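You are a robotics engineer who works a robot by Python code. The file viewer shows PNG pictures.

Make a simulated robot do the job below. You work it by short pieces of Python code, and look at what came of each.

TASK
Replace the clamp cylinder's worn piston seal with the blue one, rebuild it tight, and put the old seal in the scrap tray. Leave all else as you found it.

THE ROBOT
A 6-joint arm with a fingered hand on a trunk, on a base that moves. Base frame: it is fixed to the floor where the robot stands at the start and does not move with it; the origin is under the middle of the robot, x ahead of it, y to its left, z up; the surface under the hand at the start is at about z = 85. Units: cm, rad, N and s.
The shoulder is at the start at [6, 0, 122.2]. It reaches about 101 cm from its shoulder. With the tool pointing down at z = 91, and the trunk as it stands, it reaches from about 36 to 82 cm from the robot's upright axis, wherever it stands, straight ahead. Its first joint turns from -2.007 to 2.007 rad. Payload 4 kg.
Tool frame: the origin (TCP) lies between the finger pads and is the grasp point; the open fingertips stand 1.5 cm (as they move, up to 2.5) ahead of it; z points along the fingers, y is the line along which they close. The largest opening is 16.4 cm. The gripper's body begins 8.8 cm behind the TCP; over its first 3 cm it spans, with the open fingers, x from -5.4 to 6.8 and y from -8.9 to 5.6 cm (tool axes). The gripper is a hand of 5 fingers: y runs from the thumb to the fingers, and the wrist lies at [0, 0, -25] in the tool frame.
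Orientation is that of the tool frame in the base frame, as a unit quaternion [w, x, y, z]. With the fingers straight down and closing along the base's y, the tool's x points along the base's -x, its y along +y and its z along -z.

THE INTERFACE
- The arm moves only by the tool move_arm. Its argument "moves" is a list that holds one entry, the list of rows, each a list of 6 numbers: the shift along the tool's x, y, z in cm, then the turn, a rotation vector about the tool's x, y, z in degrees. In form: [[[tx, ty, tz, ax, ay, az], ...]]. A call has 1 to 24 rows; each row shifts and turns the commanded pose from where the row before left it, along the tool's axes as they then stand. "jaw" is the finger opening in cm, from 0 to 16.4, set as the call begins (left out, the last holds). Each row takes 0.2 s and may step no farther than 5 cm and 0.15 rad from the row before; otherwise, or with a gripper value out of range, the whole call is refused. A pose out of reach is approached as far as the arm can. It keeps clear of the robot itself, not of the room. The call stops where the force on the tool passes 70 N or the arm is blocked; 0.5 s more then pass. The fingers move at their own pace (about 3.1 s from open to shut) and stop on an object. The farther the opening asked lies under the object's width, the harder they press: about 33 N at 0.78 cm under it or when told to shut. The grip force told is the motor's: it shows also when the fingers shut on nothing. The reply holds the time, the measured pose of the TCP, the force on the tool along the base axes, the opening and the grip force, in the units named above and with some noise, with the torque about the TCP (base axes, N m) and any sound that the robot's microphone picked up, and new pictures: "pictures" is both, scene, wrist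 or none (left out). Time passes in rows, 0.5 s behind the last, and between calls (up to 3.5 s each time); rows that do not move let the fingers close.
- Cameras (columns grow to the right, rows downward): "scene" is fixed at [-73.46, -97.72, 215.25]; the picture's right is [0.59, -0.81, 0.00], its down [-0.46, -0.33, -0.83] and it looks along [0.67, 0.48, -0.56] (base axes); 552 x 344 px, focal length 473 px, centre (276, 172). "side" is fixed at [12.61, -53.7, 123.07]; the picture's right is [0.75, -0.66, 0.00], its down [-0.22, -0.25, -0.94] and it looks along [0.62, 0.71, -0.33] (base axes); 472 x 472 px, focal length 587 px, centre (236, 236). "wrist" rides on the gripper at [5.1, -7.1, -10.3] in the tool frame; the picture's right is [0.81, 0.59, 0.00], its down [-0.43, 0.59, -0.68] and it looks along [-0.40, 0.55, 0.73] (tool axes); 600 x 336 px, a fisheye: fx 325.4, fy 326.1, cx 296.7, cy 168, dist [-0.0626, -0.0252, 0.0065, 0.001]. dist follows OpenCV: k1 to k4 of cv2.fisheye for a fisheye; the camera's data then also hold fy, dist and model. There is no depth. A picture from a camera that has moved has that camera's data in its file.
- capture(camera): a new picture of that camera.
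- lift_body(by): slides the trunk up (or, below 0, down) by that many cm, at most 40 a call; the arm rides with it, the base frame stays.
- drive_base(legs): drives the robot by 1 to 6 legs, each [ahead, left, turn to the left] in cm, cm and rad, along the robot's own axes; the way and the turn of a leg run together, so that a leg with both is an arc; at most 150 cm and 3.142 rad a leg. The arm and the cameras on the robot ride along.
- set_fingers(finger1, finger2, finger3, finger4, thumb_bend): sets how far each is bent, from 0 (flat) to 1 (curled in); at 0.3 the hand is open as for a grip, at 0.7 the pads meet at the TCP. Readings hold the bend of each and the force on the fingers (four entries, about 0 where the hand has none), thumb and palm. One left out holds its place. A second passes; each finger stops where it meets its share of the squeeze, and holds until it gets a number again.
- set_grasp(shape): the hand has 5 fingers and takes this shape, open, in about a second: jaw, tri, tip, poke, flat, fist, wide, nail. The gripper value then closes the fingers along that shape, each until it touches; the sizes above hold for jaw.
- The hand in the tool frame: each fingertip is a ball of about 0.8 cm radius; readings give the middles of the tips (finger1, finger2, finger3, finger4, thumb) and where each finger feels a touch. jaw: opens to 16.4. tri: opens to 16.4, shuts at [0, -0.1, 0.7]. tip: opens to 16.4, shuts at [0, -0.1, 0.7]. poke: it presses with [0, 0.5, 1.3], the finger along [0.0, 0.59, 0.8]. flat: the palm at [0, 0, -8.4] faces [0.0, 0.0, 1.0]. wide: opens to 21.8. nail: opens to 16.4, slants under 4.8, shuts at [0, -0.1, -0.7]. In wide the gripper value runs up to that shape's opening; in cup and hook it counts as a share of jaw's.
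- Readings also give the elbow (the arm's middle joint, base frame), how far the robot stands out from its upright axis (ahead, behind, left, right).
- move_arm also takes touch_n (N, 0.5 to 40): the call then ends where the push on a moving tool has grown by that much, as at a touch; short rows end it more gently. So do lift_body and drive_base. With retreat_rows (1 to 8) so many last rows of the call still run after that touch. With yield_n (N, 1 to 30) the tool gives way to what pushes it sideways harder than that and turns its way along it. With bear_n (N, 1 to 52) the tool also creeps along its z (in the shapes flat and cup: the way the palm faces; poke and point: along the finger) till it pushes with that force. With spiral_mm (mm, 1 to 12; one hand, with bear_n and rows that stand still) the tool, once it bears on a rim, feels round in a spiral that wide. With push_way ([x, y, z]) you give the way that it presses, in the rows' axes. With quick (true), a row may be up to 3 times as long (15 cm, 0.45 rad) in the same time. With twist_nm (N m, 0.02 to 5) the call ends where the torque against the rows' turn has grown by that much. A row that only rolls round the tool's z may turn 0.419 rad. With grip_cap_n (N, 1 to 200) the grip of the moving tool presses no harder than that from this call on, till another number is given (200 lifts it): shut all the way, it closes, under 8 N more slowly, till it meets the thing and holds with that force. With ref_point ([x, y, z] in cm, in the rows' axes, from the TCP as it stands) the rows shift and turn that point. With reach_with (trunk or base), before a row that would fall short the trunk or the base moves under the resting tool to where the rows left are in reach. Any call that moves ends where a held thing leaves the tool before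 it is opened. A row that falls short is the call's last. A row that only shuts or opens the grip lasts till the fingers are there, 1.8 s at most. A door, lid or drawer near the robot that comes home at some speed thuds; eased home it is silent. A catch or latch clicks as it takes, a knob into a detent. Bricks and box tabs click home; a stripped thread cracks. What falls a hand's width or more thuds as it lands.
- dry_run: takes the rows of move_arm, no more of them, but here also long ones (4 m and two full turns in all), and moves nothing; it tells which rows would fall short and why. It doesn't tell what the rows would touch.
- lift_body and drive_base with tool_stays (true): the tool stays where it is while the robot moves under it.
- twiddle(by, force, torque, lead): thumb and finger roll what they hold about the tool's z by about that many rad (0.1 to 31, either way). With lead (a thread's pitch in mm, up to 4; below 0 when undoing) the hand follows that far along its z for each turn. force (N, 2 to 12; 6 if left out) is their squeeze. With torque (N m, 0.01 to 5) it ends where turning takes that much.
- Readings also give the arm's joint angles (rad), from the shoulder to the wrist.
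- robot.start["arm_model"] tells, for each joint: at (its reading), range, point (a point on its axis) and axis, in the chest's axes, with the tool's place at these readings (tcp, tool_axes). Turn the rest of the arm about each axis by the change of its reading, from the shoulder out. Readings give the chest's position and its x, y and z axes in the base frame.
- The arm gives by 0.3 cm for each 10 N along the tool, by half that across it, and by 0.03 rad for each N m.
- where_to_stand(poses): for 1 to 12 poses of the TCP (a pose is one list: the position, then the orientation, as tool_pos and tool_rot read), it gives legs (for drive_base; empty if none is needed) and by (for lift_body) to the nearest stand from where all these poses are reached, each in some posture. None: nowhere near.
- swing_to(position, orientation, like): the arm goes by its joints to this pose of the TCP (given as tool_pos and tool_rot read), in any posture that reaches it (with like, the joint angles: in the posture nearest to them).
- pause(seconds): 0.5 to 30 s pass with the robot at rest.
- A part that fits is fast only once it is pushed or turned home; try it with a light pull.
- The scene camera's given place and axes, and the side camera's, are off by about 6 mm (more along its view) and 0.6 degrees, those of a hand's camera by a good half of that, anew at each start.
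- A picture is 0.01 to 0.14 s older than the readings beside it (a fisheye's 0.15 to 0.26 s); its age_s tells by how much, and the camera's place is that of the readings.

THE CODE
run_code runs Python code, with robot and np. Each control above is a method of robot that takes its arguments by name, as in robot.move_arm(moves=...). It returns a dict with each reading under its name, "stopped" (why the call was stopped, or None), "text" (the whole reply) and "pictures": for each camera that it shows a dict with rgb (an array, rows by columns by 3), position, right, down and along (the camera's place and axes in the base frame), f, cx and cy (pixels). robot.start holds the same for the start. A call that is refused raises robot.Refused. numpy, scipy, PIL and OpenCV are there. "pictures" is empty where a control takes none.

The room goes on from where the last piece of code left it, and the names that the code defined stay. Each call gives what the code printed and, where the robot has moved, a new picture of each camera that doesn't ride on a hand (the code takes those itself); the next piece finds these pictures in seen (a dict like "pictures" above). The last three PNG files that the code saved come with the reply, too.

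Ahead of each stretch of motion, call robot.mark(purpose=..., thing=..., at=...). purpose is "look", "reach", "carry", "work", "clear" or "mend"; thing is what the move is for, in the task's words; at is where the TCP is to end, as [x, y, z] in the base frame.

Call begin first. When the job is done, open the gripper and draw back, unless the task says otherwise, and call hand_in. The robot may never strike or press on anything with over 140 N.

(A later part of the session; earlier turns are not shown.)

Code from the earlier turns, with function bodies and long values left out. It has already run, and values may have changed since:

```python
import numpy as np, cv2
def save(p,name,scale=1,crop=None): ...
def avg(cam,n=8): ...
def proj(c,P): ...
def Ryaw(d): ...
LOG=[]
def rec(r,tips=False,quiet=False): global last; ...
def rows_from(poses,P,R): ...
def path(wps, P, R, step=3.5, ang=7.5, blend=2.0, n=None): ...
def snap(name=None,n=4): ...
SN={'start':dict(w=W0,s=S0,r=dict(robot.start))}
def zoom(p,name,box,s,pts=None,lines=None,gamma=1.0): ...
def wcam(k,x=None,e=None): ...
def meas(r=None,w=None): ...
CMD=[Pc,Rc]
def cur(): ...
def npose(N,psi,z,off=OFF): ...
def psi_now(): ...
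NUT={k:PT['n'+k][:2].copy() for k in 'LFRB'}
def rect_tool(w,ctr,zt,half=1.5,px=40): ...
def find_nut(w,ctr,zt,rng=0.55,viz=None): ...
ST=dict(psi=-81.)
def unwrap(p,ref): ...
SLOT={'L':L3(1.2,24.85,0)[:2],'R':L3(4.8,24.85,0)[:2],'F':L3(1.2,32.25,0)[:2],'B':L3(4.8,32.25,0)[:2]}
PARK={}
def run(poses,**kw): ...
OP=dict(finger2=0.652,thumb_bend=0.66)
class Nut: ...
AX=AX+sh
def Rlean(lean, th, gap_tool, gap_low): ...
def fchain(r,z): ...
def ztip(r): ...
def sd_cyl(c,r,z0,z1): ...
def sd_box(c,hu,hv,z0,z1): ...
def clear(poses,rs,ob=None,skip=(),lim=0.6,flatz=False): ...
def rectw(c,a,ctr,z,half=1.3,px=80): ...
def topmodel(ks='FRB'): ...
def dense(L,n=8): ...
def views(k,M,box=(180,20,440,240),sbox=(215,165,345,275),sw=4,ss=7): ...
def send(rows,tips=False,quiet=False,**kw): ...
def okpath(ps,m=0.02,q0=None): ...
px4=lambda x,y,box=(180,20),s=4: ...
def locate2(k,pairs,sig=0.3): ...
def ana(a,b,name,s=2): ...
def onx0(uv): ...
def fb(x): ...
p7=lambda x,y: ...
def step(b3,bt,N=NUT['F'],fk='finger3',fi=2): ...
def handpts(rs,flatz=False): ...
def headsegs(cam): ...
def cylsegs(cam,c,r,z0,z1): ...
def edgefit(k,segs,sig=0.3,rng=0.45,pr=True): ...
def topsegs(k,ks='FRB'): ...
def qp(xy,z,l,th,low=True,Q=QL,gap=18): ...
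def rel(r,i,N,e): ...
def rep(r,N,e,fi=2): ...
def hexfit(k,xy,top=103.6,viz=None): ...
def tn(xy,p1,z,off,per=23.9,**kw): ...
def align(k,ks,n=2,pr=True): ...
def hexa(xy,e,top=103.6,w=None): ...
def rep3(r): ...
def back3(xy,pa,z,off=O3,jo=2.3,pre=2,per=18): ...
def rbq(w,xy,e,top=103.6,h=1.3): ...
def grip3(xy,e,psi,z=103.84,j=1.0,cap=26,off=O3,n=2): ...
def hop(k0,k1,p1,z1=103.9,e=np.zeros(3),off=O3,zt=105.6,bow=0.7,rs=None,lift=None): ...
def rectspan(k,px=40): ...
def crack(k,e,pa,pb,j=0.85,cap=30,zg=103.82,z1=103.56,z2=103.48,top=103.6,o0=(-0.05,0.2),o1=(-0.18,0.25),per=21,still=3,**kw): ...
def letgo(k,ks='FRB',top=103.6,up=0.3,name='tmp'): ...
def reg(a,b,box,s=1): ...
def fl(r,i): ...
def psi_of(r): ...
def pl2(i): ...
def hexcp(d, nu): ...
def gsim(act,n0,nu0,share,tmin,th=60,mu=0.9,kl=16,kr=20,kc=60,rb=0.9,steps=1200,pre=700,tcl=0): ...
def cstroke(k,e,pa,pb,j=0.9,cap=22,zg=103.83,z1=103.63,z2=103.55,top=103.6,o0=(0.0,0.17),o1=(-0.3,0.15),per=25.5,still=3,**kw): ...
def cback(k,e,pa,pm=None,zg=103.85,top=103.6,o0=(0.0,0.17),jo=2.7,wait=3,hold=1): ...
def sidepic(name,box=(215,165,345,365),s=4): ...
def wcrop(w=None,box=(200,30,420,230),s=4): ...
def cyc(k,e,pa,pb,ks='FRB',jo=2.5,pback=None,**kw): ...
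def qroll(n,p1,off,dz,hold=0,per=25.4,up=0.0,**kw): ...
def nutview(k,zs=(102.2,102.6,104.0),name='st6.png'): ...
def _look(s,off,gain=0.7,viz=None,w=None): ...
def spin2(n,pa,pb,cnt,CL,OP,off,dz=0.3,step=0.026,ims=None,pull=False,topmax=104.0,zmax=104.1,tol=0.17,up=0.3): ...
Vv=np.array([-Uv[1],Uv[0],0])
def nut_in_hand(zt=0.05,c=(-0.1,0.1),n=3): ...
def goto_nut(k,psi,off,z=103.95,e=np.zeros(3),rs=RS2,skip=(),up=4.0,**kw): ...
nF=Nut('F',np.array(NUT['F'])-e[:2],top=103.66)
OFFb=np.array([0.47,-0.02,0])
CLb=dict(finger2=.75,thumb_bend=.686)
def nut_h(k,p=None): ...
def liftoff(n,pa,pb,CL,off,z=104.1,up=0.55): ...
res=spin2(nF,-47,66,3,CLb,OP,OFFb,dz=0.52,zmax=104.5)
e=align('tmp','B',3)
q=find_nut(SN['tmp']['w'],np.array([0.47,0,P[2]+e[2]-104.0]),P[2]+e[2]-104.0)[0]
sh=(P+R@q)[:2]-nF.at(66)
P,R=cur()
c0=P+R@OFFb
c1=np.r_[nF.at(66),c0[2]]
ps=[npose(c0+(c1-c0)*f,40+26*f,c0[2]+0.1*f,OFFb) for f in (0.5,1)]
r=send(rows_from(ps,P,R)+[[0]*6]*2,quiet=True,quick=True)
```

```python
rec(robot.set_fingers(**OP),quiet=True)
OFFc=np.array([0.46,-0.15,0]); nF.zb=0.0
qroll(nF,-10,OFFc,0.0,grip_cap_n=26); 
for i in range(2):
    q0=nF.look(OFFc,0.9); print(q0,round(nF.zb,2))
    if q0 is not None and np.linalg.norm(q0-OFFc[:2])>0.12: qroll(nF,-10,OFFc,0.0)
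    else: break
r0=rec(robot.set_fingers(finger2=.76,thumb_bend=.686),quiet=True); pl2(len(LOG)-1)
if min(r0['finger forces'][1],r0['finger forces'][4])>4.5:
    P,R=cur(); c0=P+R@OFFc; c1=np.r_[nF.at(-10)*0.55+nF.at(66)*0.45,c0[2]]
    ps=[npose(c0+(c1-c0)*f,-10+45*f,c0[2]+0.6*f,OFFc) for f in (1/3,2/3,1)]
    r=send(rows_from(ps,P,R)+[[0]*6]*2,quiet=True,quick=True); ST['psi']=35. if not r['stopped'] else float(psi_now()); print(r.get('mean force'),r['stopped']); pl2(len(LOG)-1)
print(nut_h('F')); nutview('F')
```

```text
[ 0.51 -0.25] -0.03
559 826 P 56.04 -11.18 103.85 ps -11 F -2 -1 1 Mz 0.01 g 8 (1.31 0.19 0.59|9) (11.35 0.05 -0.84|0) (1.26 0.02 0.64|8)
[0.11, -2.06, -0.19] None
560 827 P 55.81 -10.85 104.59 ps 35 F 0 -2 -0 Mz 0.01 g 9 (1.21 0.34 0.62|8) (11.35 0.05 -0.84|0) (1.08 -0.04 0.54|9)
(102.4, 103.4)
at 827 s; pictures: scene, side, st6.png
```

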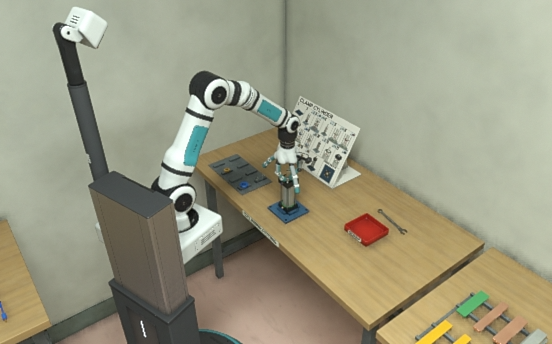

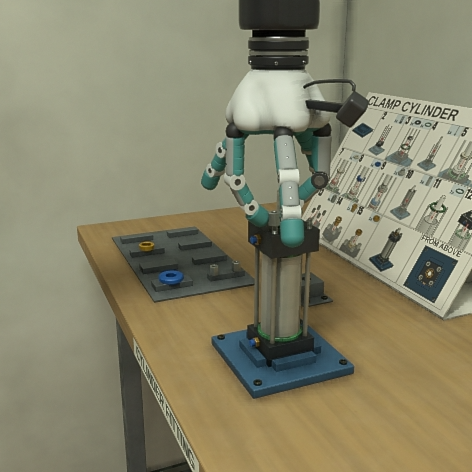

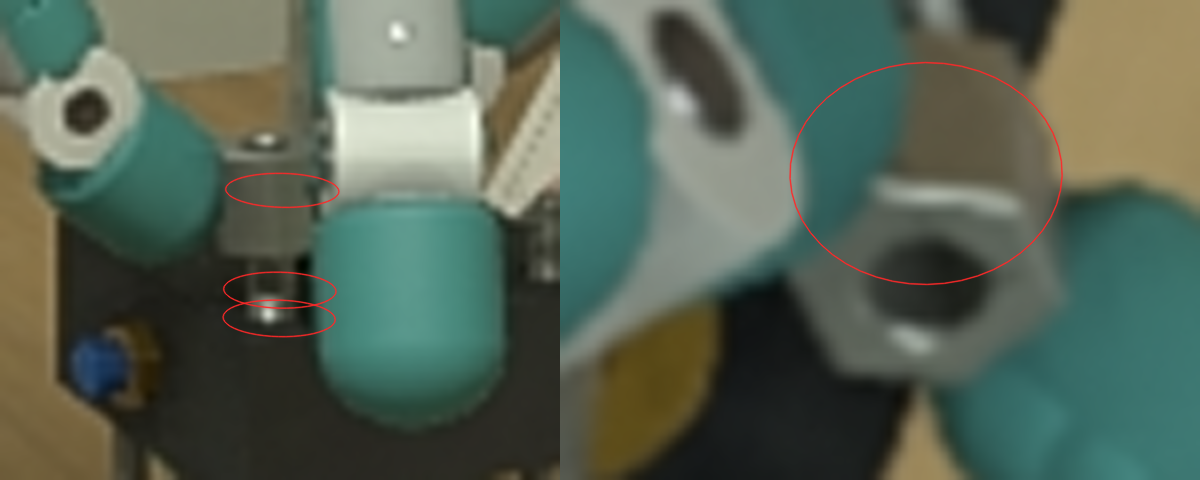

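```python
def carry_nut(tgt,psi,off,side=np.zeros(2),rs=None,skip=(),zh=89.0):
    robot.mark(purpose='carry',thing='nut',at=[float(tgt[0]),float(tgt[1]),87.8])
    P,R=cur(); p0=ST['psi']; Pn,Rn=npose(tgt,psi,zh,off); P1=P+np.r_[side,0.9]
    ps=[(P+np.r_[side,0.35],R),(P1,R)]+path([(np.r_[P1[:2],108.9],Ryaw(p0+0.1*(psi-p0))),(np.r_[P[:2]+0.45*(Pn-P)[:2],108.0],Ryaw(p0+0.6*(psi-p0))),(Pn+[0,0,5],Rn),(Pn,Rn)],P1,R,step=3.3,ang=8.2,blend=2.2)
    m=clear(ps,rs or [11.7,1.3,11.4,11.5,1.2],skip=skip,lim=0.4)
    if m<-0.15: return None
    r=run(ps+[ps[-1]],quiet=True); ST['psi']=float(psi); pl2(len(LOG)-1); print(r['stopped']); return r
def ribview(c=(0.5,0),half=4.5,z=86.25,name='st6.png',px=70,gam=.6):
    snap('tmp',3); w=SN['tmp']['w']; Pm,Rm=meas(w=w)
    im=rect_tool(w,np.array([c[0],c[1],0]),Pm[2]-z,half,px); im=(255*(np.clip(im,0,255)/255)**gam).astype(np.uint8).copy(); n=im.shape[0]
    for x in range(-6,7): cv2.line(im,(int(n/2+(x-c[0])*px),0),(int(n/2+(x-c[0])*px),n if x==0 else 12),(255,0,0),1)
    for y in range(-6,7): cv2.line(im,(0,int(n/2+(y-c[1])*px)),(n if y==0 else 14,int(n/2+(y-c[1])*px)),(255,0,0),1)
    save(im,name); return w,Pm
r=carry_nut(SLOT['F']+0.1*Vv[:2],-18,np.array([0.5,-0.1,0]),side=np.array([0,-0.13]),skip=('nL','nR','nF'))
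if r:
    w,Pm=ribview(); print(Pm.round(2),[find_nut(w,np.array([0.5,-0.1,z_]),z_,rng=0.35)[0].round(2) for z_ in (-0.1,0.1)])
```

```text
{}
561 831 P 70.01 20.29 89.26 ps -18 F 1 -1 0 Mz 0.00 g 9 (1.21 0.35 0.63|8) (11.35 0.05 -0.84|0) (1.08 -0.04 0.54|8)
None
[70.   20.36 89.05] [array([ 0.43, -0.02, -0.1 ]), array([0.33, 0.08, 0.1 ])]
at 831 s; pictures: scene, side, st6.png
```

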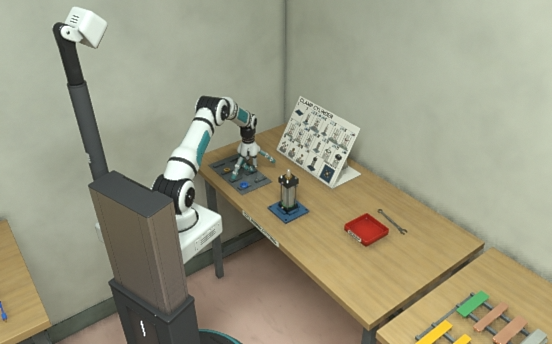

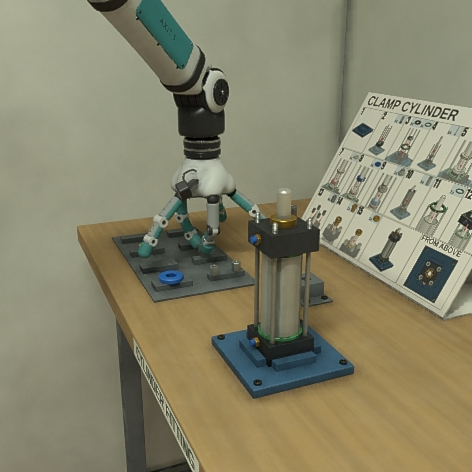

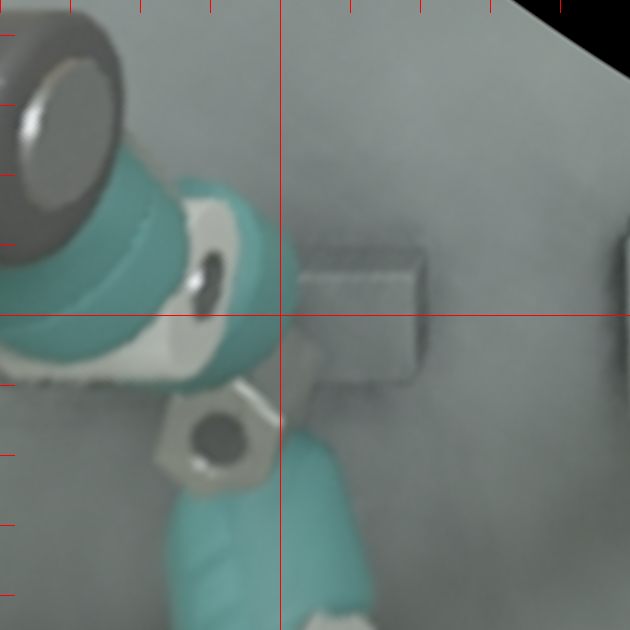

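```python
r=send([[0.4,0.19,0.95,0,0,0]]+[[0,0,0.15,0,0,0]]*6,touch_n=1.1,quiet=True); pl2(len(LOG)-1); print(r['stopped'],CMD[0].round(2))
if not r['stopped'] or CMD[0][2]<87.95:
    robot.mark(purpose='clear',thing='nut',at=[float(x) for x in CMD[0]])
    r=rec(robot.set_fingers(finger2=.645,thumb_bend=.652),quiet=True); pl2(len(LOG)-1)
snap('tmp',3); w=SN['tmp']['w']; Pm,Rm=meas(w=w); zt=Pm[2]-87.65
qF=find_nut(w,np.array([0.43,0,zt]),zt); print(Pm,qF); PARK['F']=dict(P=CMD[0].copy(),psi=-18,q=qF[0])
save(np.hstack([zoom(SN['tmp']['w'],None,(220,60,380,200),4),zoom(SN['tmp']['s'],None,(175,225,245,281),10)]),'st6.png')
```

```text
562 833 P 69.87 20.47 87.78 ps -18 F 0 -0 0 Mz 0.00 g 9 (1.26 0.39 0.53|9) (11.35 0.05 -0.84|0) (1.08 -0.04 0.54|9)
stopped in row 5: the force on the tool changed by as much as was asked; the commanded pose now lies on the row's line, as far along as the tool got [69.72 20.73 87.78]
563 835 P 69.79 20.45 87.88 ps -18 F 0 -0 -1 Mz 0.00 g 0 (2.06 -0.04 0.68|0) (11.35 0.05 -0.84|0) (1.81 -0.05 0.80|0)
[69.71 20.62 87.85] (array([0.28, 0.08, 0.2 ]), 9, 6.799999999999999, 3.9999999999999982)
at 835 s; pictures: scene, side, st6.png
```

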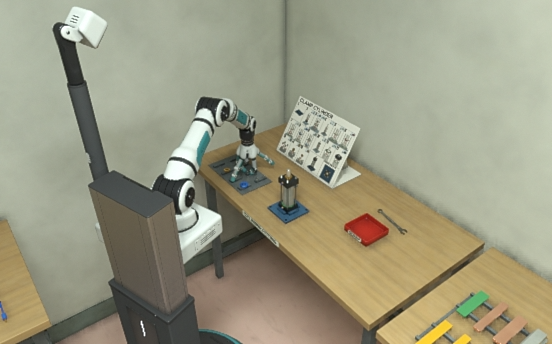

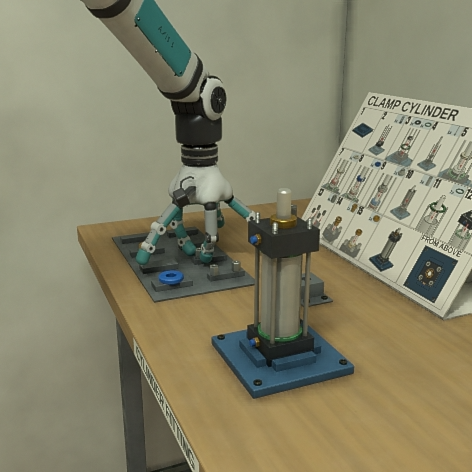

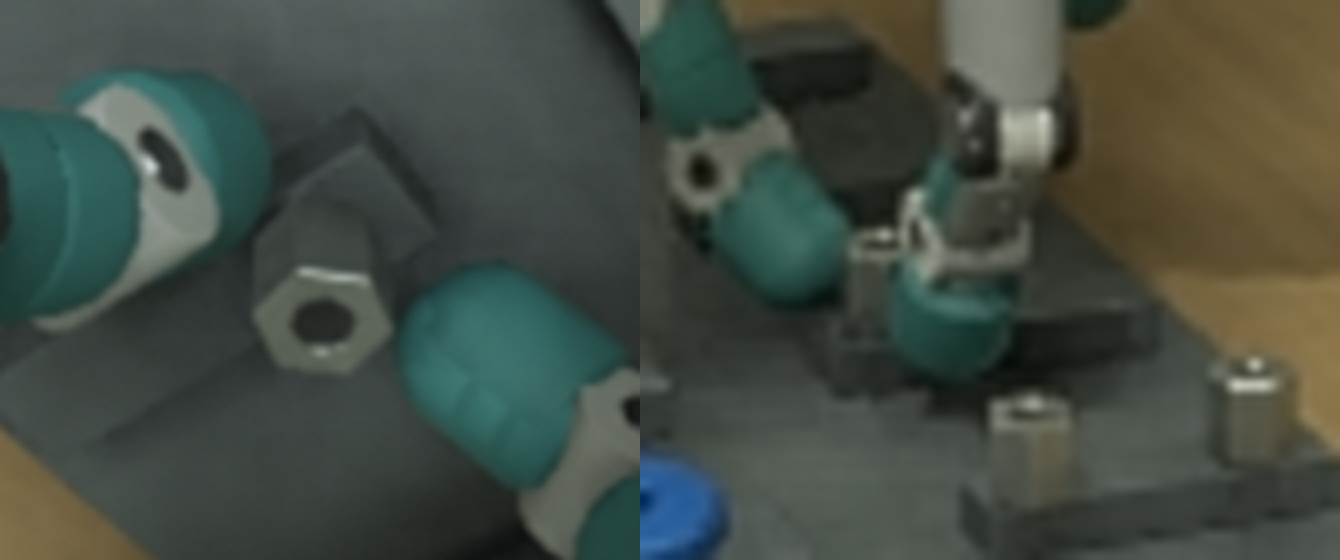

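```python
robot.mark(purpose='reach',thing='nut',at=[60.9,-8.5,104.0])
OFFb=np.array([0.47,-0.1,0])
ps=goto_nut('B',-185,OFFb,z=104.05,skip=('nL','nR','nF'),rs=[11.7,2.05,11.4,11.5,1.8])
r=run(ps[:-3]+[ps[-4]],quiet=True); ST['psi']=-185.
e=align('tmp','B',2); Pm=meas()[0]; print((Pm-CMD[0]).round(2))
nB=Nut('B',np.array(NUT['B']),top=103.7); nB.zb=float(Pm[2]-CMD[0][2]); viz=[]
print(nB.look(OFFb,1.0,viz),nB.d); save(viz[0],'st6.png')
```

```text
{'head': (0.31, '2.3', 24), 'nB': (0.39, 'T.3', 25)}
26
edgefit tmp shift [-0.1  -0.19  0.24] score 0.58 vs CMD [-0.04 -0.41  0.24]
[ 0.06 -0.21  0.  ]
None {-185: array([0., 0.])}
at 840 s; pictures: scene, side, st6.png
```

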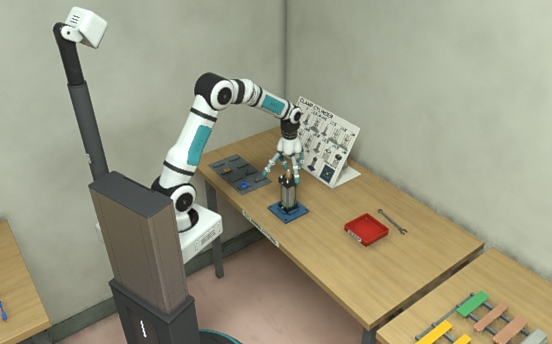

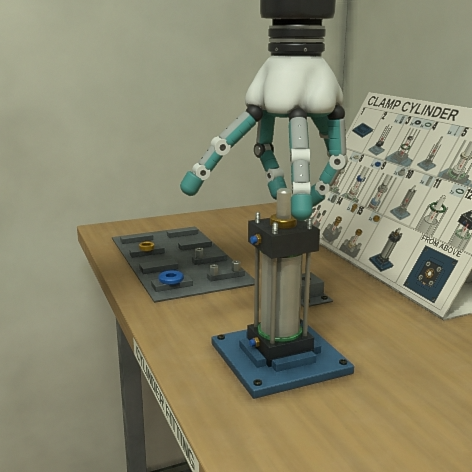

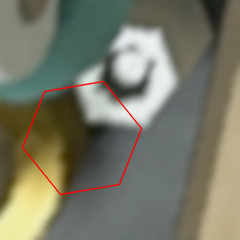

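```python
nB=Nut('B',np.array(NUT['B'])-np.array([-0.05,-0.42]),top=103.7); nB.zb=0.08
P,R=cur(); ps=[npose(nB.xy,-192,105.3,OFFb),npose(nB.xy,-205,104.6,OFFb),npose(nB.xy,-215,104.25,OFFb),npose(nB.xy,-224,104.2,OFFb)]
r=send(rows_from(ps,P,R)+[[0]*6],quiet=True,quick=True,grip_cap_n=20); ST['psi']=-224.; pl2(len(LOG)-1)
e=align('tmp','B',2); viz=[]; print(nB.look(OFFb,0.8,viz),nB.d,nB.zb); save(np.hstack([cv2.resize(viz[0],(400,400)),wcrop(SN['tmp']['w'],s=2)]),'st6.png')
```

```text
565 841 P 60.49 -7.98 104.28 ps 136 F -0 -0 -0 Mz 0.00 g 0 (2.06 -0.04 0.68|0) (11.35 0.05 -0.84|0) (1.81 -0.05 0.80|0)
edgefit tmp shift [-0.2  -0.13 -0.12] score 0.69 vs CMD [-0.2  -0.32  0.03]
[ 0.62 -0.17] {-224: array([ 0.13, -0.04])} 0.10834954092004341
at 841 s; pictures: scene, side, st6.png
```

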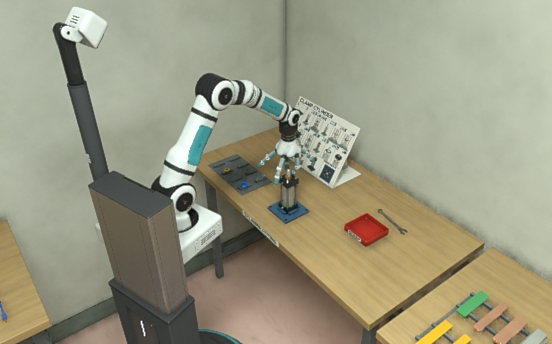

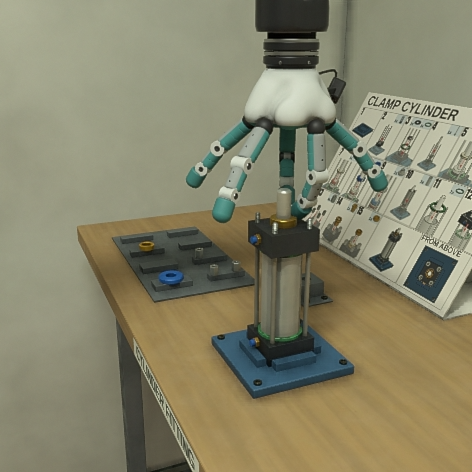

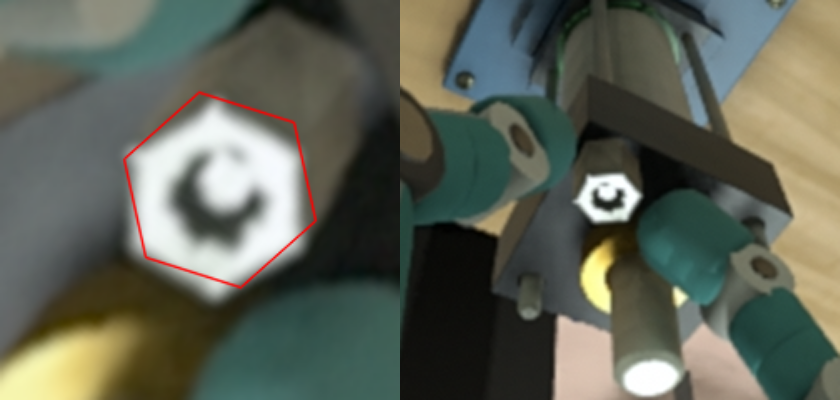

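```python
robot.mark(purpose='work',thing='nut',at=[60.9,-8.5,104.4])
OFFb=np.array([0.46,-0.13,0]); nB.cnt=0; ims=[]
nB.d[-114]=np.array([-0.05,-0.15])
res=spin2(nB,-227,-114,4,dict(finger2=.75,thumb_bend=.685),OP,OFFb,ims=ims,dz=0.5,zmax=104.45); print(res); save(np.hstack(ims),'st5.png')
```

```text
B 1 t 844.4 F0 [1.4, -1.7, 0.2] F [-1.6, 2.0, -0.3] Mz 0.01 ff 2.8 4.1 lag 7 hex 16 q [ 0.53 -0.15] [ 0.51 -0.23] top 103.73   
B 2 t 849.8 F0 [-0.3, -2.3, -0.1] F [-0.2, 1.2, 0.6] Mz 0.0 ff 4.6 4.5 lag 2 hex 49 q [ 0.53 -0.13] [ 0.49 -0.26] top 103.75   
B 3 t 854.8 F0 [1.2, -2.2, 0.6] F [1.9, 0.9, 0.1] Mz 0.0 ff 5.0 2.5 lag 7 hex 36 q [ 0.51 -0.1 ] [ 0.41 -0.11] top 103.78   
B 4 t 859.9 F0 [0.1, -2.8, 0.9] F [2.7, 1.1, -0.2] Mz -0.01 ff 6.0 4.0 lag 9 hex 2 q [ 0.51 -0.1 ] [ 0.51 -0.08] top 103.80   
None
at 861 s; pictures: scene, side, st5.png
```

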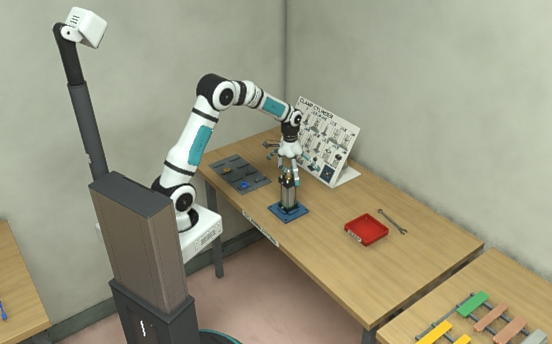

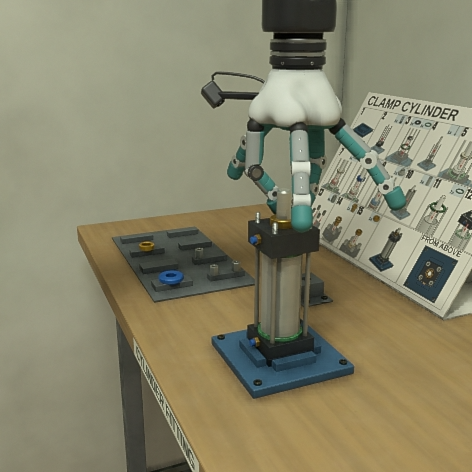

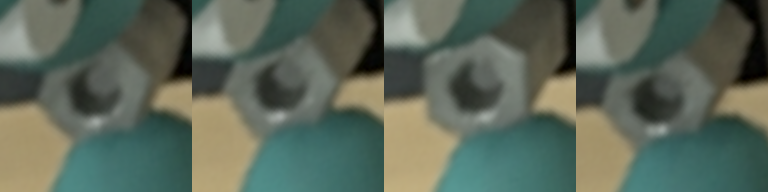

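```python
def lag_of(r,f=1):
    t=r['fingertips'][f]; return np.degrees(np.arctan2(t[1],t[0]))-(54 if f==1 else 126)
CLb=dict(finger2=.745,thumb_bend=.686); ims=[]
for i in range(7):
    res=spin2(nB,-227,-114,1,CLb,OP,OFFb,ims=ims,dz=0.5,zmax=104.4)
    if res or lag_of(LOG[-2])>20: break
save(np.hstack(ims),'st5.png'); nutview('B')
```

```text
B 5 t 865.2 F0 [1.4, -0.1, 0.1] F [1.6, 0.8, 0.0] Mz -0.03 ff 5.7 4.1 lag 3 hex 47 q [ 0.38 -0.1 ] [ 0.46 -0.13] top 103.83   
B 6 t 870.0 F0 [1.5, -1.8, 0.3] F [-0.6, 2.6, 1.3] Mz -0.02 ff 4.7 5.8 lag 3 hex 40 q [ 0.38 -0.03] [ 0.41 -0.26] top 103.86   
B 7 t 875.0 F0 [2.2, -1.6, 0.6] F [-1.2, 2.1, 0.3] Mz -0.04 ff 4.6 6.3 lag 7 hex 28 q [ 0.43 -0.18] [ 0.46 -0.13] top 103.88   
B 8 t 880.1 F0 [-0.1, -2.9, 0.3] F [2.1, 0.4, 0.4] Mz -0.01 ff 5.7 3.5 lag 12 hex 10 q [ 0.51 -0.1 ] [ 0.41 -0.01] top 103.91   
B 9 t 885.2 F0 [-0.4, -2.1, 1.0] F [3.2, 0.8, 0.7] Mz -0.04 ff 5.4 3.9 lag 2 hex 46 q [ 0.48 -0.08] [ 0.54 -0.11] top 103.93   
B 10 t 890.2 F0 [0.1, -1.4, -0.2] F [1.8, 2.8, 1.4] Mz -0.04 ff 6.5 5.2 lag 8 hex 38 q [ 0.36 -0.18] [ 0.43 -0.13] top 103.96   
B 11 t 896.3 F0 [0.4, -0.2, 1.0] F [0.6, -0.8, 0.9] Mz 0.0 ff 6.0 5.8 lag 2 hex 36 q [ 0.43 -0.18] [ 0.33 -0.06] top 103.99
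at 897 s; pictures: scene, side, st5.png, st6.png
```

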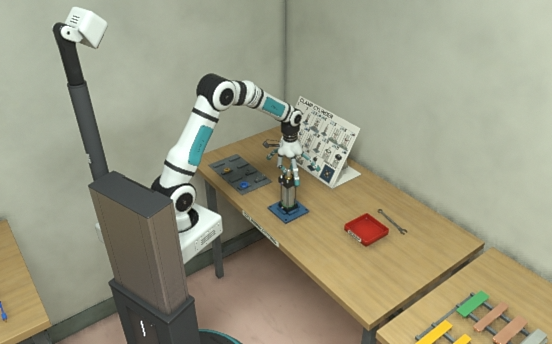

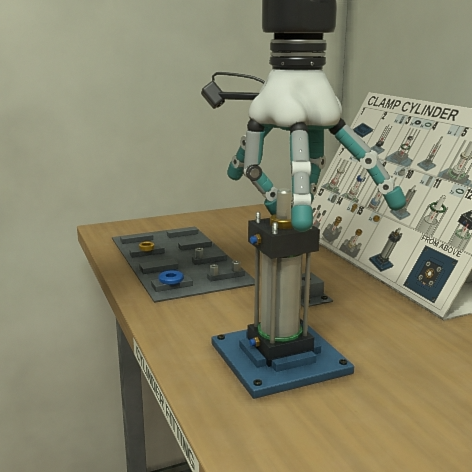

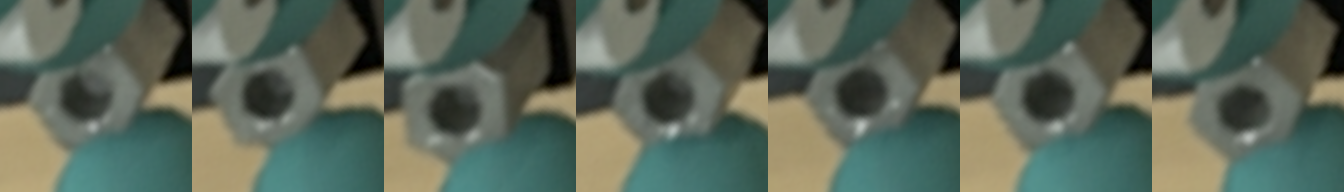

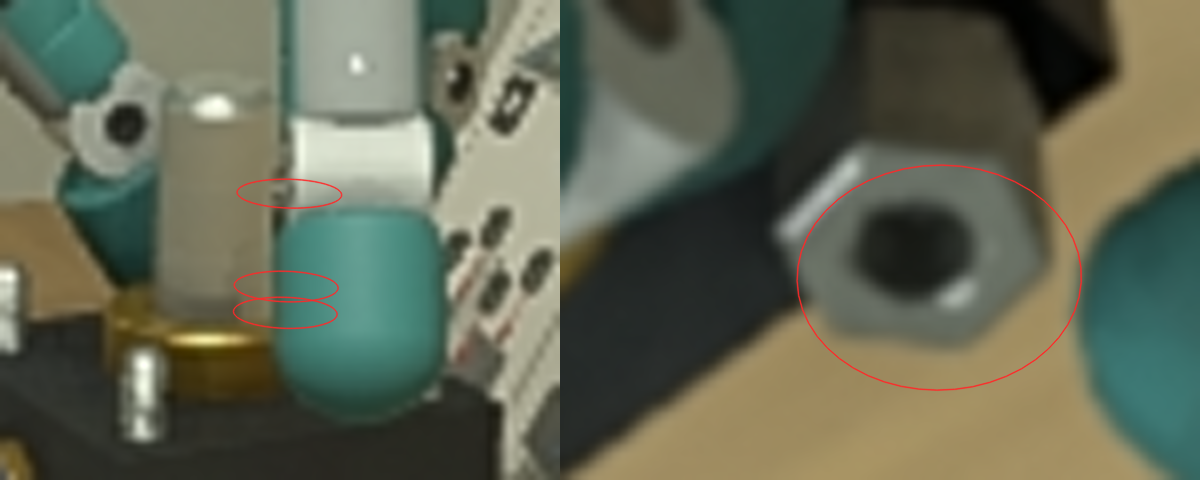

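```python
def liftoff(n,pa,pb,CL,off,z=104.0,up=0.55,cap=26):
    qroll(n,pa,off,z-n.top,grip_cap_n=cap); q0=n.look(off,0.7)
    if q0 is not None and np.linalg.norm(q0-off[:2])>0.16: n.look(off,0.7); qroll(n,pa,off,z-n.top)
    r0=rec(robot.set_fingers(**CL),quiet=True); pl2(len(LOG)-1)
    P,R=cur(); c0=P+R@off; c1=np.r_[n.at(pb),c0[2]]; k=int(np.ceil(abs(pb-pa)/20))
    ps=[npose(c0+(c1-c0)*(i+1)/k,pa+(pb-pa)*(i+1)/k,c0[2]+up*max(0,(i+1)/k-0.4)/0.6,off) for i in range(k)]
    r=send(rows_from(ps,P,R)+[[0]*6]*2,quiet=True,quick=True); ST['psi']=float(pb) if not r['stopped'] else unwrap(psi_now(),pb)
    print('liftoff',q0,r.get('mean force'),r['stopped']); pl2(len(LOG)-1); return r
res=spin2(nB,-227,-114,1,CLb,OP,OFFb,dz=0.4,zmax=104.35)
if not res:
    r=liftoff(nB,-214,-124,dict(finger2=.76,thumb_bend=.686),np.array([0.47,-0.18,0]))
nutview('B')
```

```text
corrected [0.51 0.05] [ 0.48 -0.1 ]
B 12 t 901.9 F0 [0.6, 0.0, 1.0] F [-0.4, 1.1, -0.4] Mz 0.0 ff 5.4 6.1 lag 8 hex 28 q [0.51 0.05] [ 0.43 -0.26] top 104.00   
616 906 P 60.77 -8.17 104.07 ps 146 F 1 -2 -0 Mz 0.02 g 8 (1.30 0.22 0.56|8) (11.35 0.05 -0.84|0) (1.09 0.04 0.59|7)
liftoff [ 0.47 -0.06] [0.26, 0.7, -0.27] None
617 907 P 60.81 -8.66 104.66 ps -124 F -0 1 -0 Mz 0.00 g 8 (1.30 0.22 0.56|8) (11.35 0.05 -0.84|0) (1.09 0.04 0.59|8)
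at 907 s; pictures: scene, side, st6.png
```

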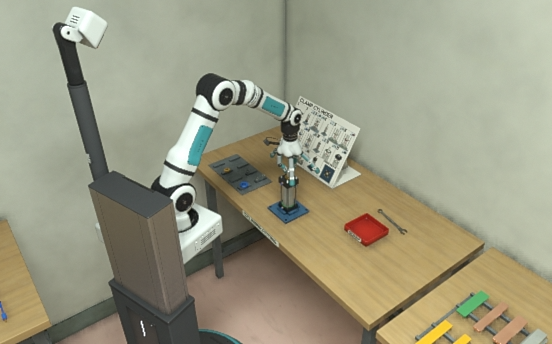

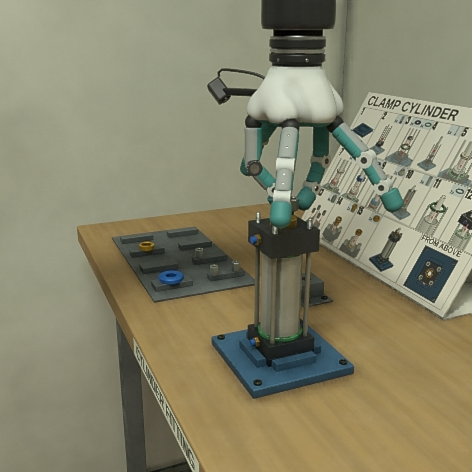

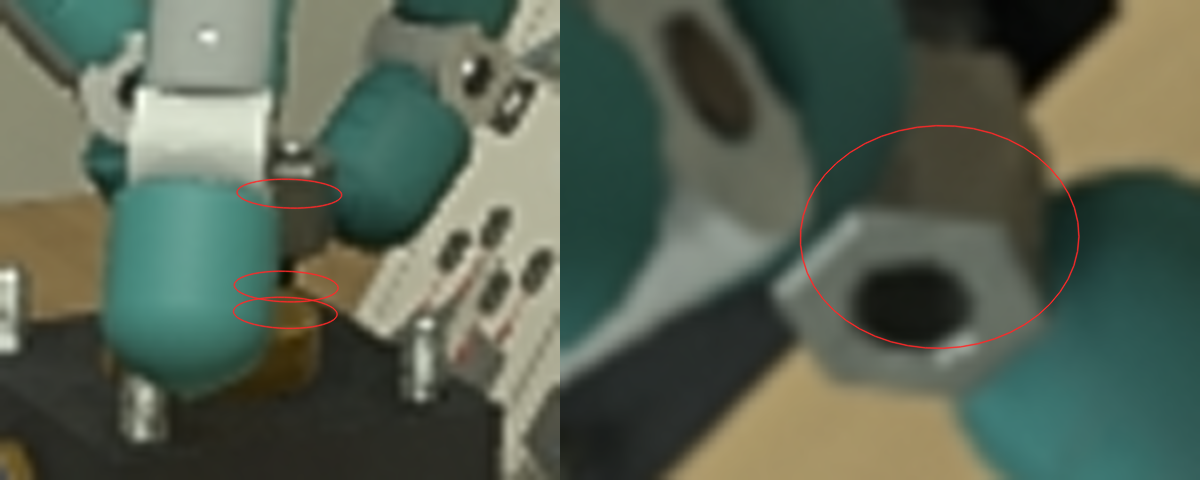

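```python
r=carry_nut(np.array([72.75,19.75]),-18,np.array([0.42,-0.05,0]),skip=('nL','nR','nF','nB'))
if r:
    w,Pm=ribview(c=(1.2,0)); zt=Pm[2]-87.65; print(Pm.round(2),[find_nut(w,np.array([0.45,-0.1,z_]),z_,rng=0.35)[0].round(2) for z_ in (-0.1,0.1)],find_nut(w,np.array([3.9,0,zt]),zt))
```

```text
{}
618 911 P 73.16 19.74 89.00 ps -18 F -1 0 -0 Mz -0.03 g 8 (1.36 0.33 0.60|8) (11.35 0.05 -0.84|0) (1.09 0.04 0.59|8)
None
[73.14 19.79 88.98] [array([ 0.3 , -0.02, -0.1 ]), array([0.2 , 0.08, 0.1 ])] (array([ 3.93, -0.15,  1.33]), 9, 6.799999999999999, 3.9999999999999982)
at 911 s; pictures: scene, side, st6.png
```

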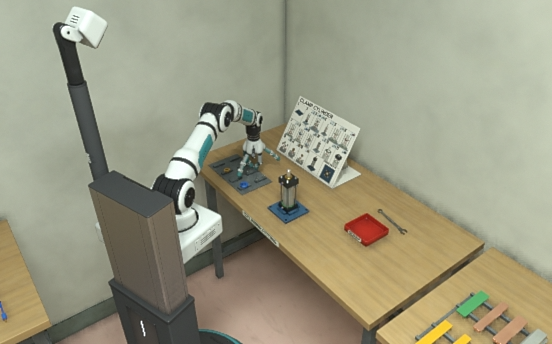

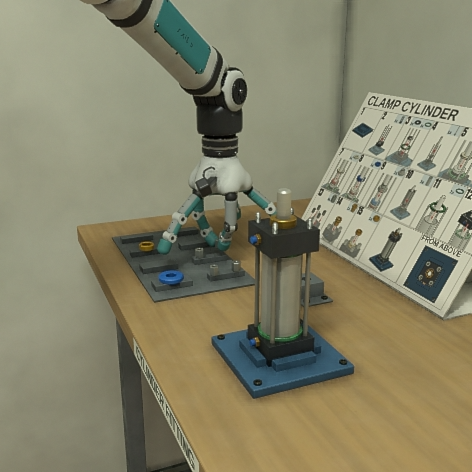

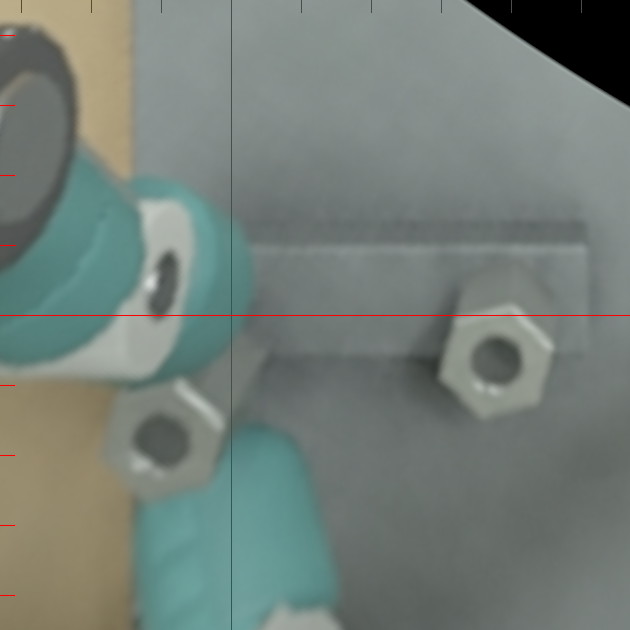

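```python
r=send([[0.05,-0.22,0.8,0,0,0],[0,0,0.3,0,0,0],[0,0,0.15,0,0,0],[0,0,0.1,0,0,0]],quiet=True); pl2(len(LOG)-1)
if r['force'][2]<0.7: r=send([[0,0,0.1,0,0,0]],quiet=True); pl2(len(LOG)-1)
robot.mark(purpose='clear',thing='nut',at=[float(x) for x in CMD[0]])
r=rec(robot.set_fingers(finger2=.645,thumb_bend=.652),quiet=True); pl2(len(LOG)-1)
snap('tmp',3); w=SN['tmp']['w']; Pm,Rm=meas(w=w); zt=Pm[2]-87.65
qB=find_nut(w,np.array([0.3,0,zt]),zt); qF2=find_nut(w,np.array([3.9,0,zt]),zt); print(Pm,qB,qF2); PARK['B']=dict(P=CMD[0].copy(),psi=-18,q=qB[0],qF=qF2[0])
save(np.hstack([zoom(SN['tmp']['w'],None,(220,60,380,200),4),zoom(SN['tmp']['s'],None,(185,225,255,281),10)]),'st6.png')
s8=avg('side',10); save(zoom(s8,None,(215,175,345,365),5),'st7.png')
```

```text
619 913 P 73.11 19.50 87.73 ps -18 F 1 0 2 Mz -0.01 g 8 (1.36 0.33 0.60|8) (11.35 0.05 -0.84|0) (1.09 0.04 0.59|8)
620 914 P 73.13 19.37 87.74 ps -18 F 0 -0 -0 Mz -0.02 g 0 (2.03 -0.06 0.68|0) (11.35 0.05 -0.84|0) (1.80 0.02 0.59|0)
[73.15 19.46 87.68] (array([0.15, 0.  , 0.03]), 15, 6.799999999999999, 3.9999999999999982) (array([3.9 , 0.13, 0.03]), 9, 6.799999999999999, 3.9999999999999982)
at 914 s; pictures: scene, side, st6.png, st7.png
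```

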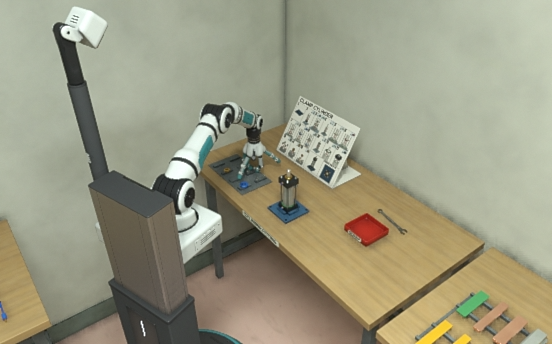

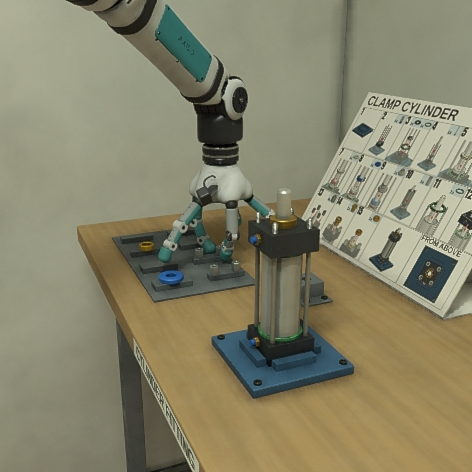

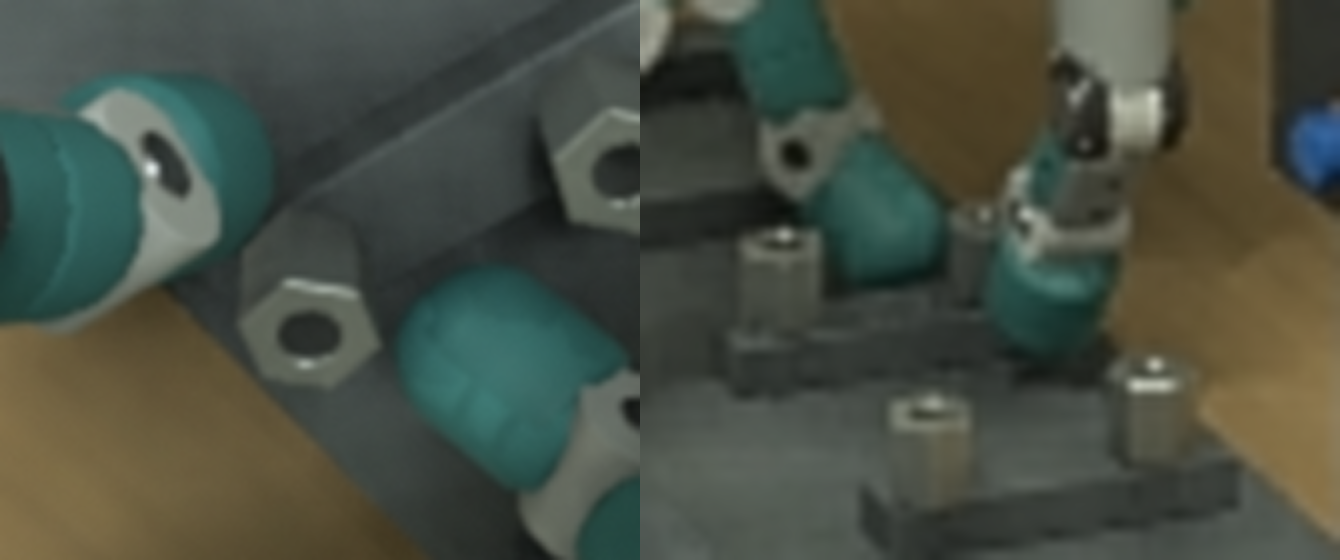

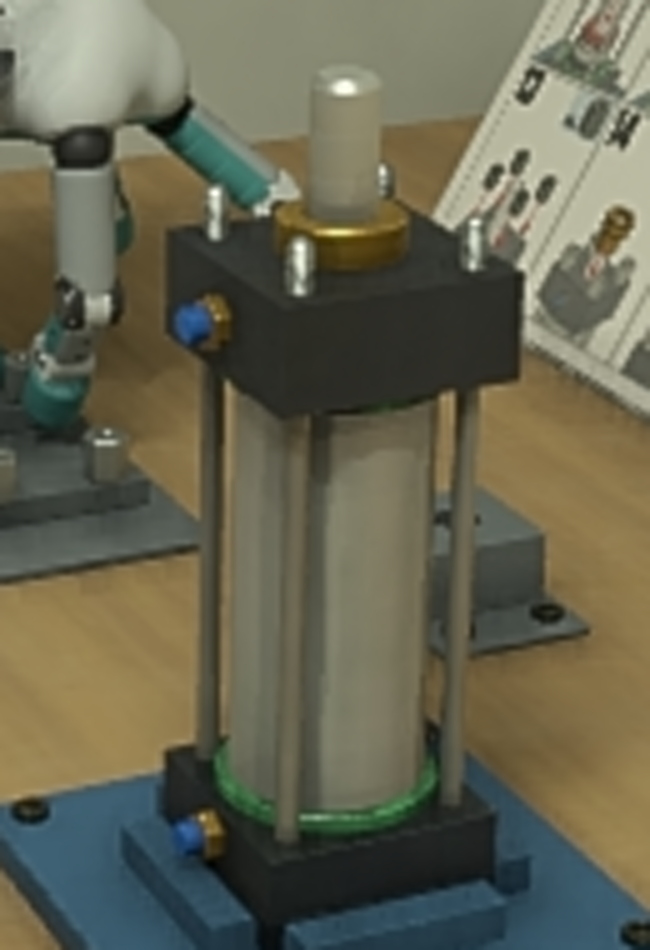

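```python
OH=np.array([0,-0.4,0])
P,R=cur(); Pn,Rn=npose(AX[:2],-18,106.0,OH)
robot.mark(purpose='reach',thing='head',at=[float(Pn[0]),float(Pn[1]),102.05])
r=send([[0,0,-1.2,0,0,0],[0,0,-2.0,0,0,0]],quiet=True) if False else None
ps=path([(P+[0,0,4.5],None),(np.r_[P[:2]+0.6*(Pn-P)[:2],109.3],None),(Pn+[0,0,3.5],None),(Pn,Rn)],P,R,step=3.0,ang=8,blend=2.2)
clear(ps+[npose(AX[:2],-18,102.05,OH)],[11.5,5.3,5.3,11.5,5.3],skip=('nL','nR','nF','nB'))
print(len(ps))
r=run(ps+[ps[-1]],jaw=9.0,grip_cap_n=20,quiet=True); ST['psi']=-18.; print(r['fingertips'],r['grip_width'])
e=align('tmp','',3)
save(zoom(SN['tmp']['w'],None,(150,0,450,240),3,lines=[proj(wcam('tmp'),np.array(s_)) for s_ in topsegs('tmp','')]),'st6.png')
```

```text
{}
17
[[11.27, -3.68, -1.07], [3.1, 4.28, 0.69], [-3.08, 4.34, 0.72], [-11.02, -3.5, -0.99], [0.07, -5.32, 0.63]] 8.91
edgefit tmp shift [ 0.07 -0.06 -0.07] score 0.72 vs CMD [-0.03  0.    0.  ]
at 918 s; pictures: scene, side, st6.png
```

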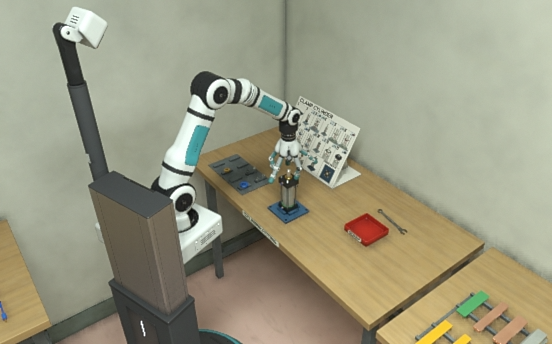

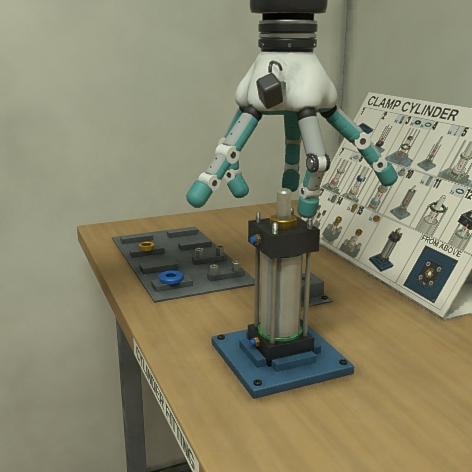

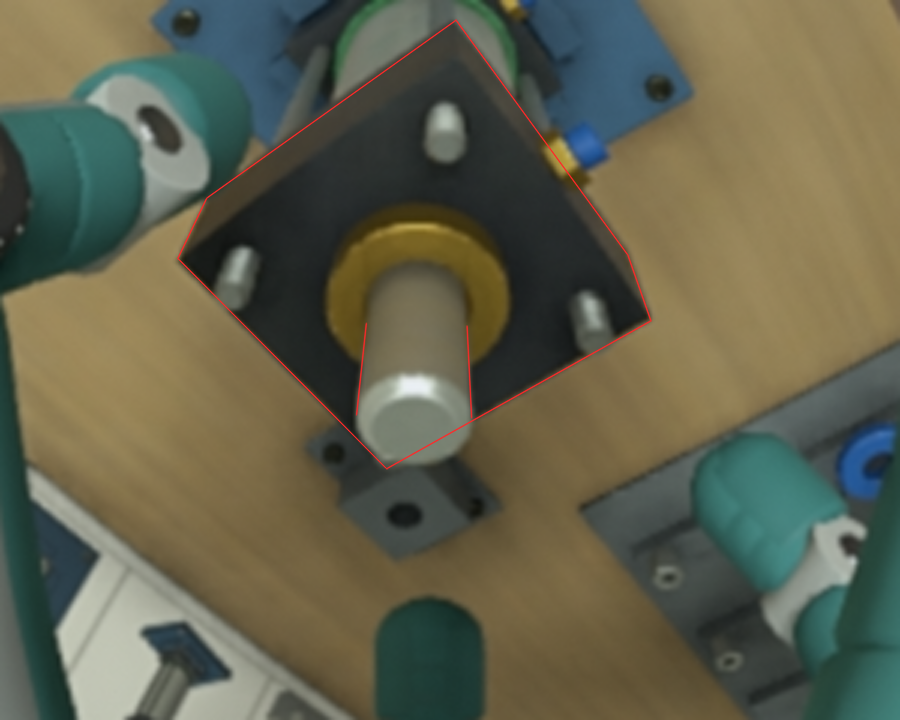

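```python
def rep4(r):
    print('t',r['time_s'],'P',r['tool_pos'],'w',r['grip_width'],'F',r['force'],'mF',r.get('mean force'),'M',r['moment'],'ff',r['finger forces'][:5],'tips',[r['fingertips'][i] for i in(1,2,4)],r['stopped'] or '',{k:v for k,v in r.items() if 'sound' in k or 'hear' in k} or '')
r=send([[0,0,2.2,0,0,0],[0,0,1.5,0,0,0],[0,0,0.6,0,0,0]],jaw=7.8,quiet=True); rep4(r)
r=send([[0]*6]*4,jaw=5.6,grip_cap_n=18,quiet=True); rep4(r)
HEADG=dict(P=CMD[0].copy()); snap('head0',3)
robot.mark(purpose='carry',thing='head',at=[float(CMD[0][0]),float(CMD[0][1]),110.0])
r=send([[0,0,-0.25,0,0,0]]*4+[[0]*6]*2,quiet=True); rep4(r)
save(zoom(avg('side',4),None,(215,175,345,365),4),'st7.png')
```

```text
t 919.3 P [58.44, -9.45, 101.86] w 7.7 F [-0.2, 0.3, -0.4] mF None M [0.0, -0.01, 0.01] ff [0.0, 0.0, 0.0, 0.0, 0.1] tips [[2.74, 3.75, 0.71], [-2.69, 3.75, 0.68], [0.0, -4.72, 0.71]]  
t 921.2 P [58.45, -9.46, 101.82] w 6.3 F [0.3, 1.0, 0.6] mF [0.29, 0.36, -0.1] M [-0.05, 0.0, 0.0] ff [0.0, 8.7, 9.7, 0.0, 18.1] tips [[2.19, 3.24, 0.53], [-2.18, 3.21, 0.62], [-0.08, -3.78, 0.62]]  
t 922.7 P [58.54, -9.54, 102.87] w 6.28 F [0.0, 0.8, -2.8] mF [0.02, -0.1, -2.74] M [0.02, -0.02, 0.0] ff [0.1, 9.5, 10.3, 0.1, 19.4] tips [[2.16, 3.03, 0.55], [-2.18, 3.21, 0.62], [-0.02, -3.99, 0.5]]
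at 923 s; pictures: scene, side, st7.png
```

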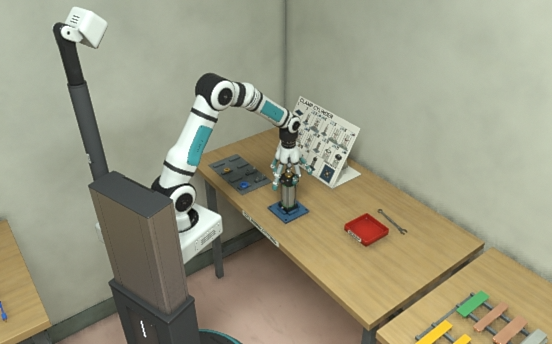

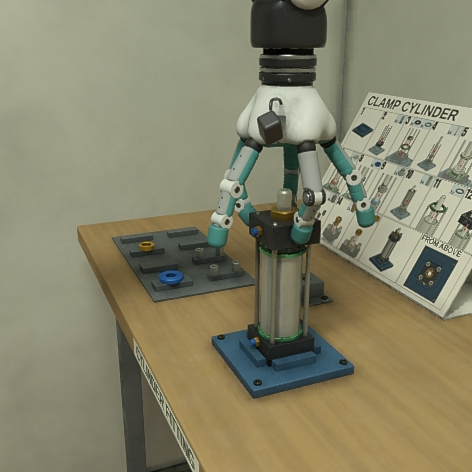

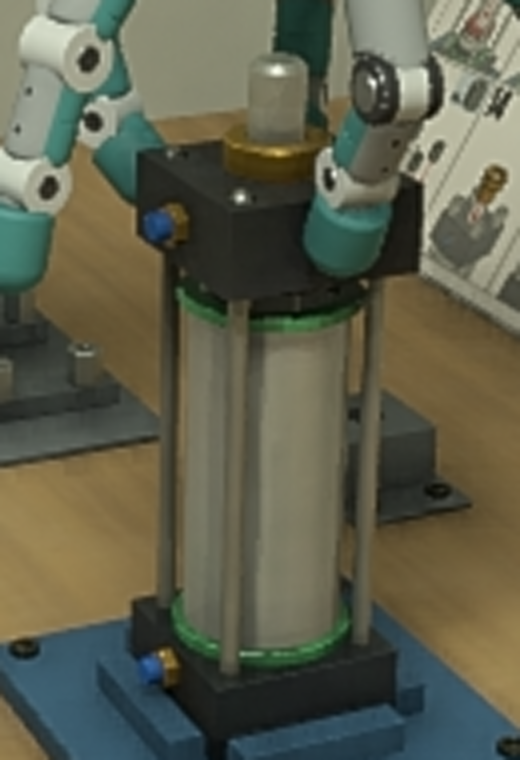

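```python
r=send([[0,0,-0.5,0,0,0]]*15,touch_n=5,quiet=True); rep4(r)
snap('head1',5)
save(np.hstack([zoom(SN['head1']['s'],None,(225,120,345,280),5),zoom(SN['head1']['w'],None,(170,0,430,260),3.077)[:800]]),'st7.png')
```

```text
t 926.2 P [58.4, -9.65, 110.33] w 6.28 F [-0.9, 0.2, -2.5] mF None M [-0.02, -0.02, 0.01] ff [0.1, 10.0, 10.6, 0.1, 20.6] tips [[2.2, 3.03, 0.6], [-2.24, 3.06, 0.57], [-0.01, -4.04, 0.55]]
at 926 s; pictures: scene, side, st7.png
```

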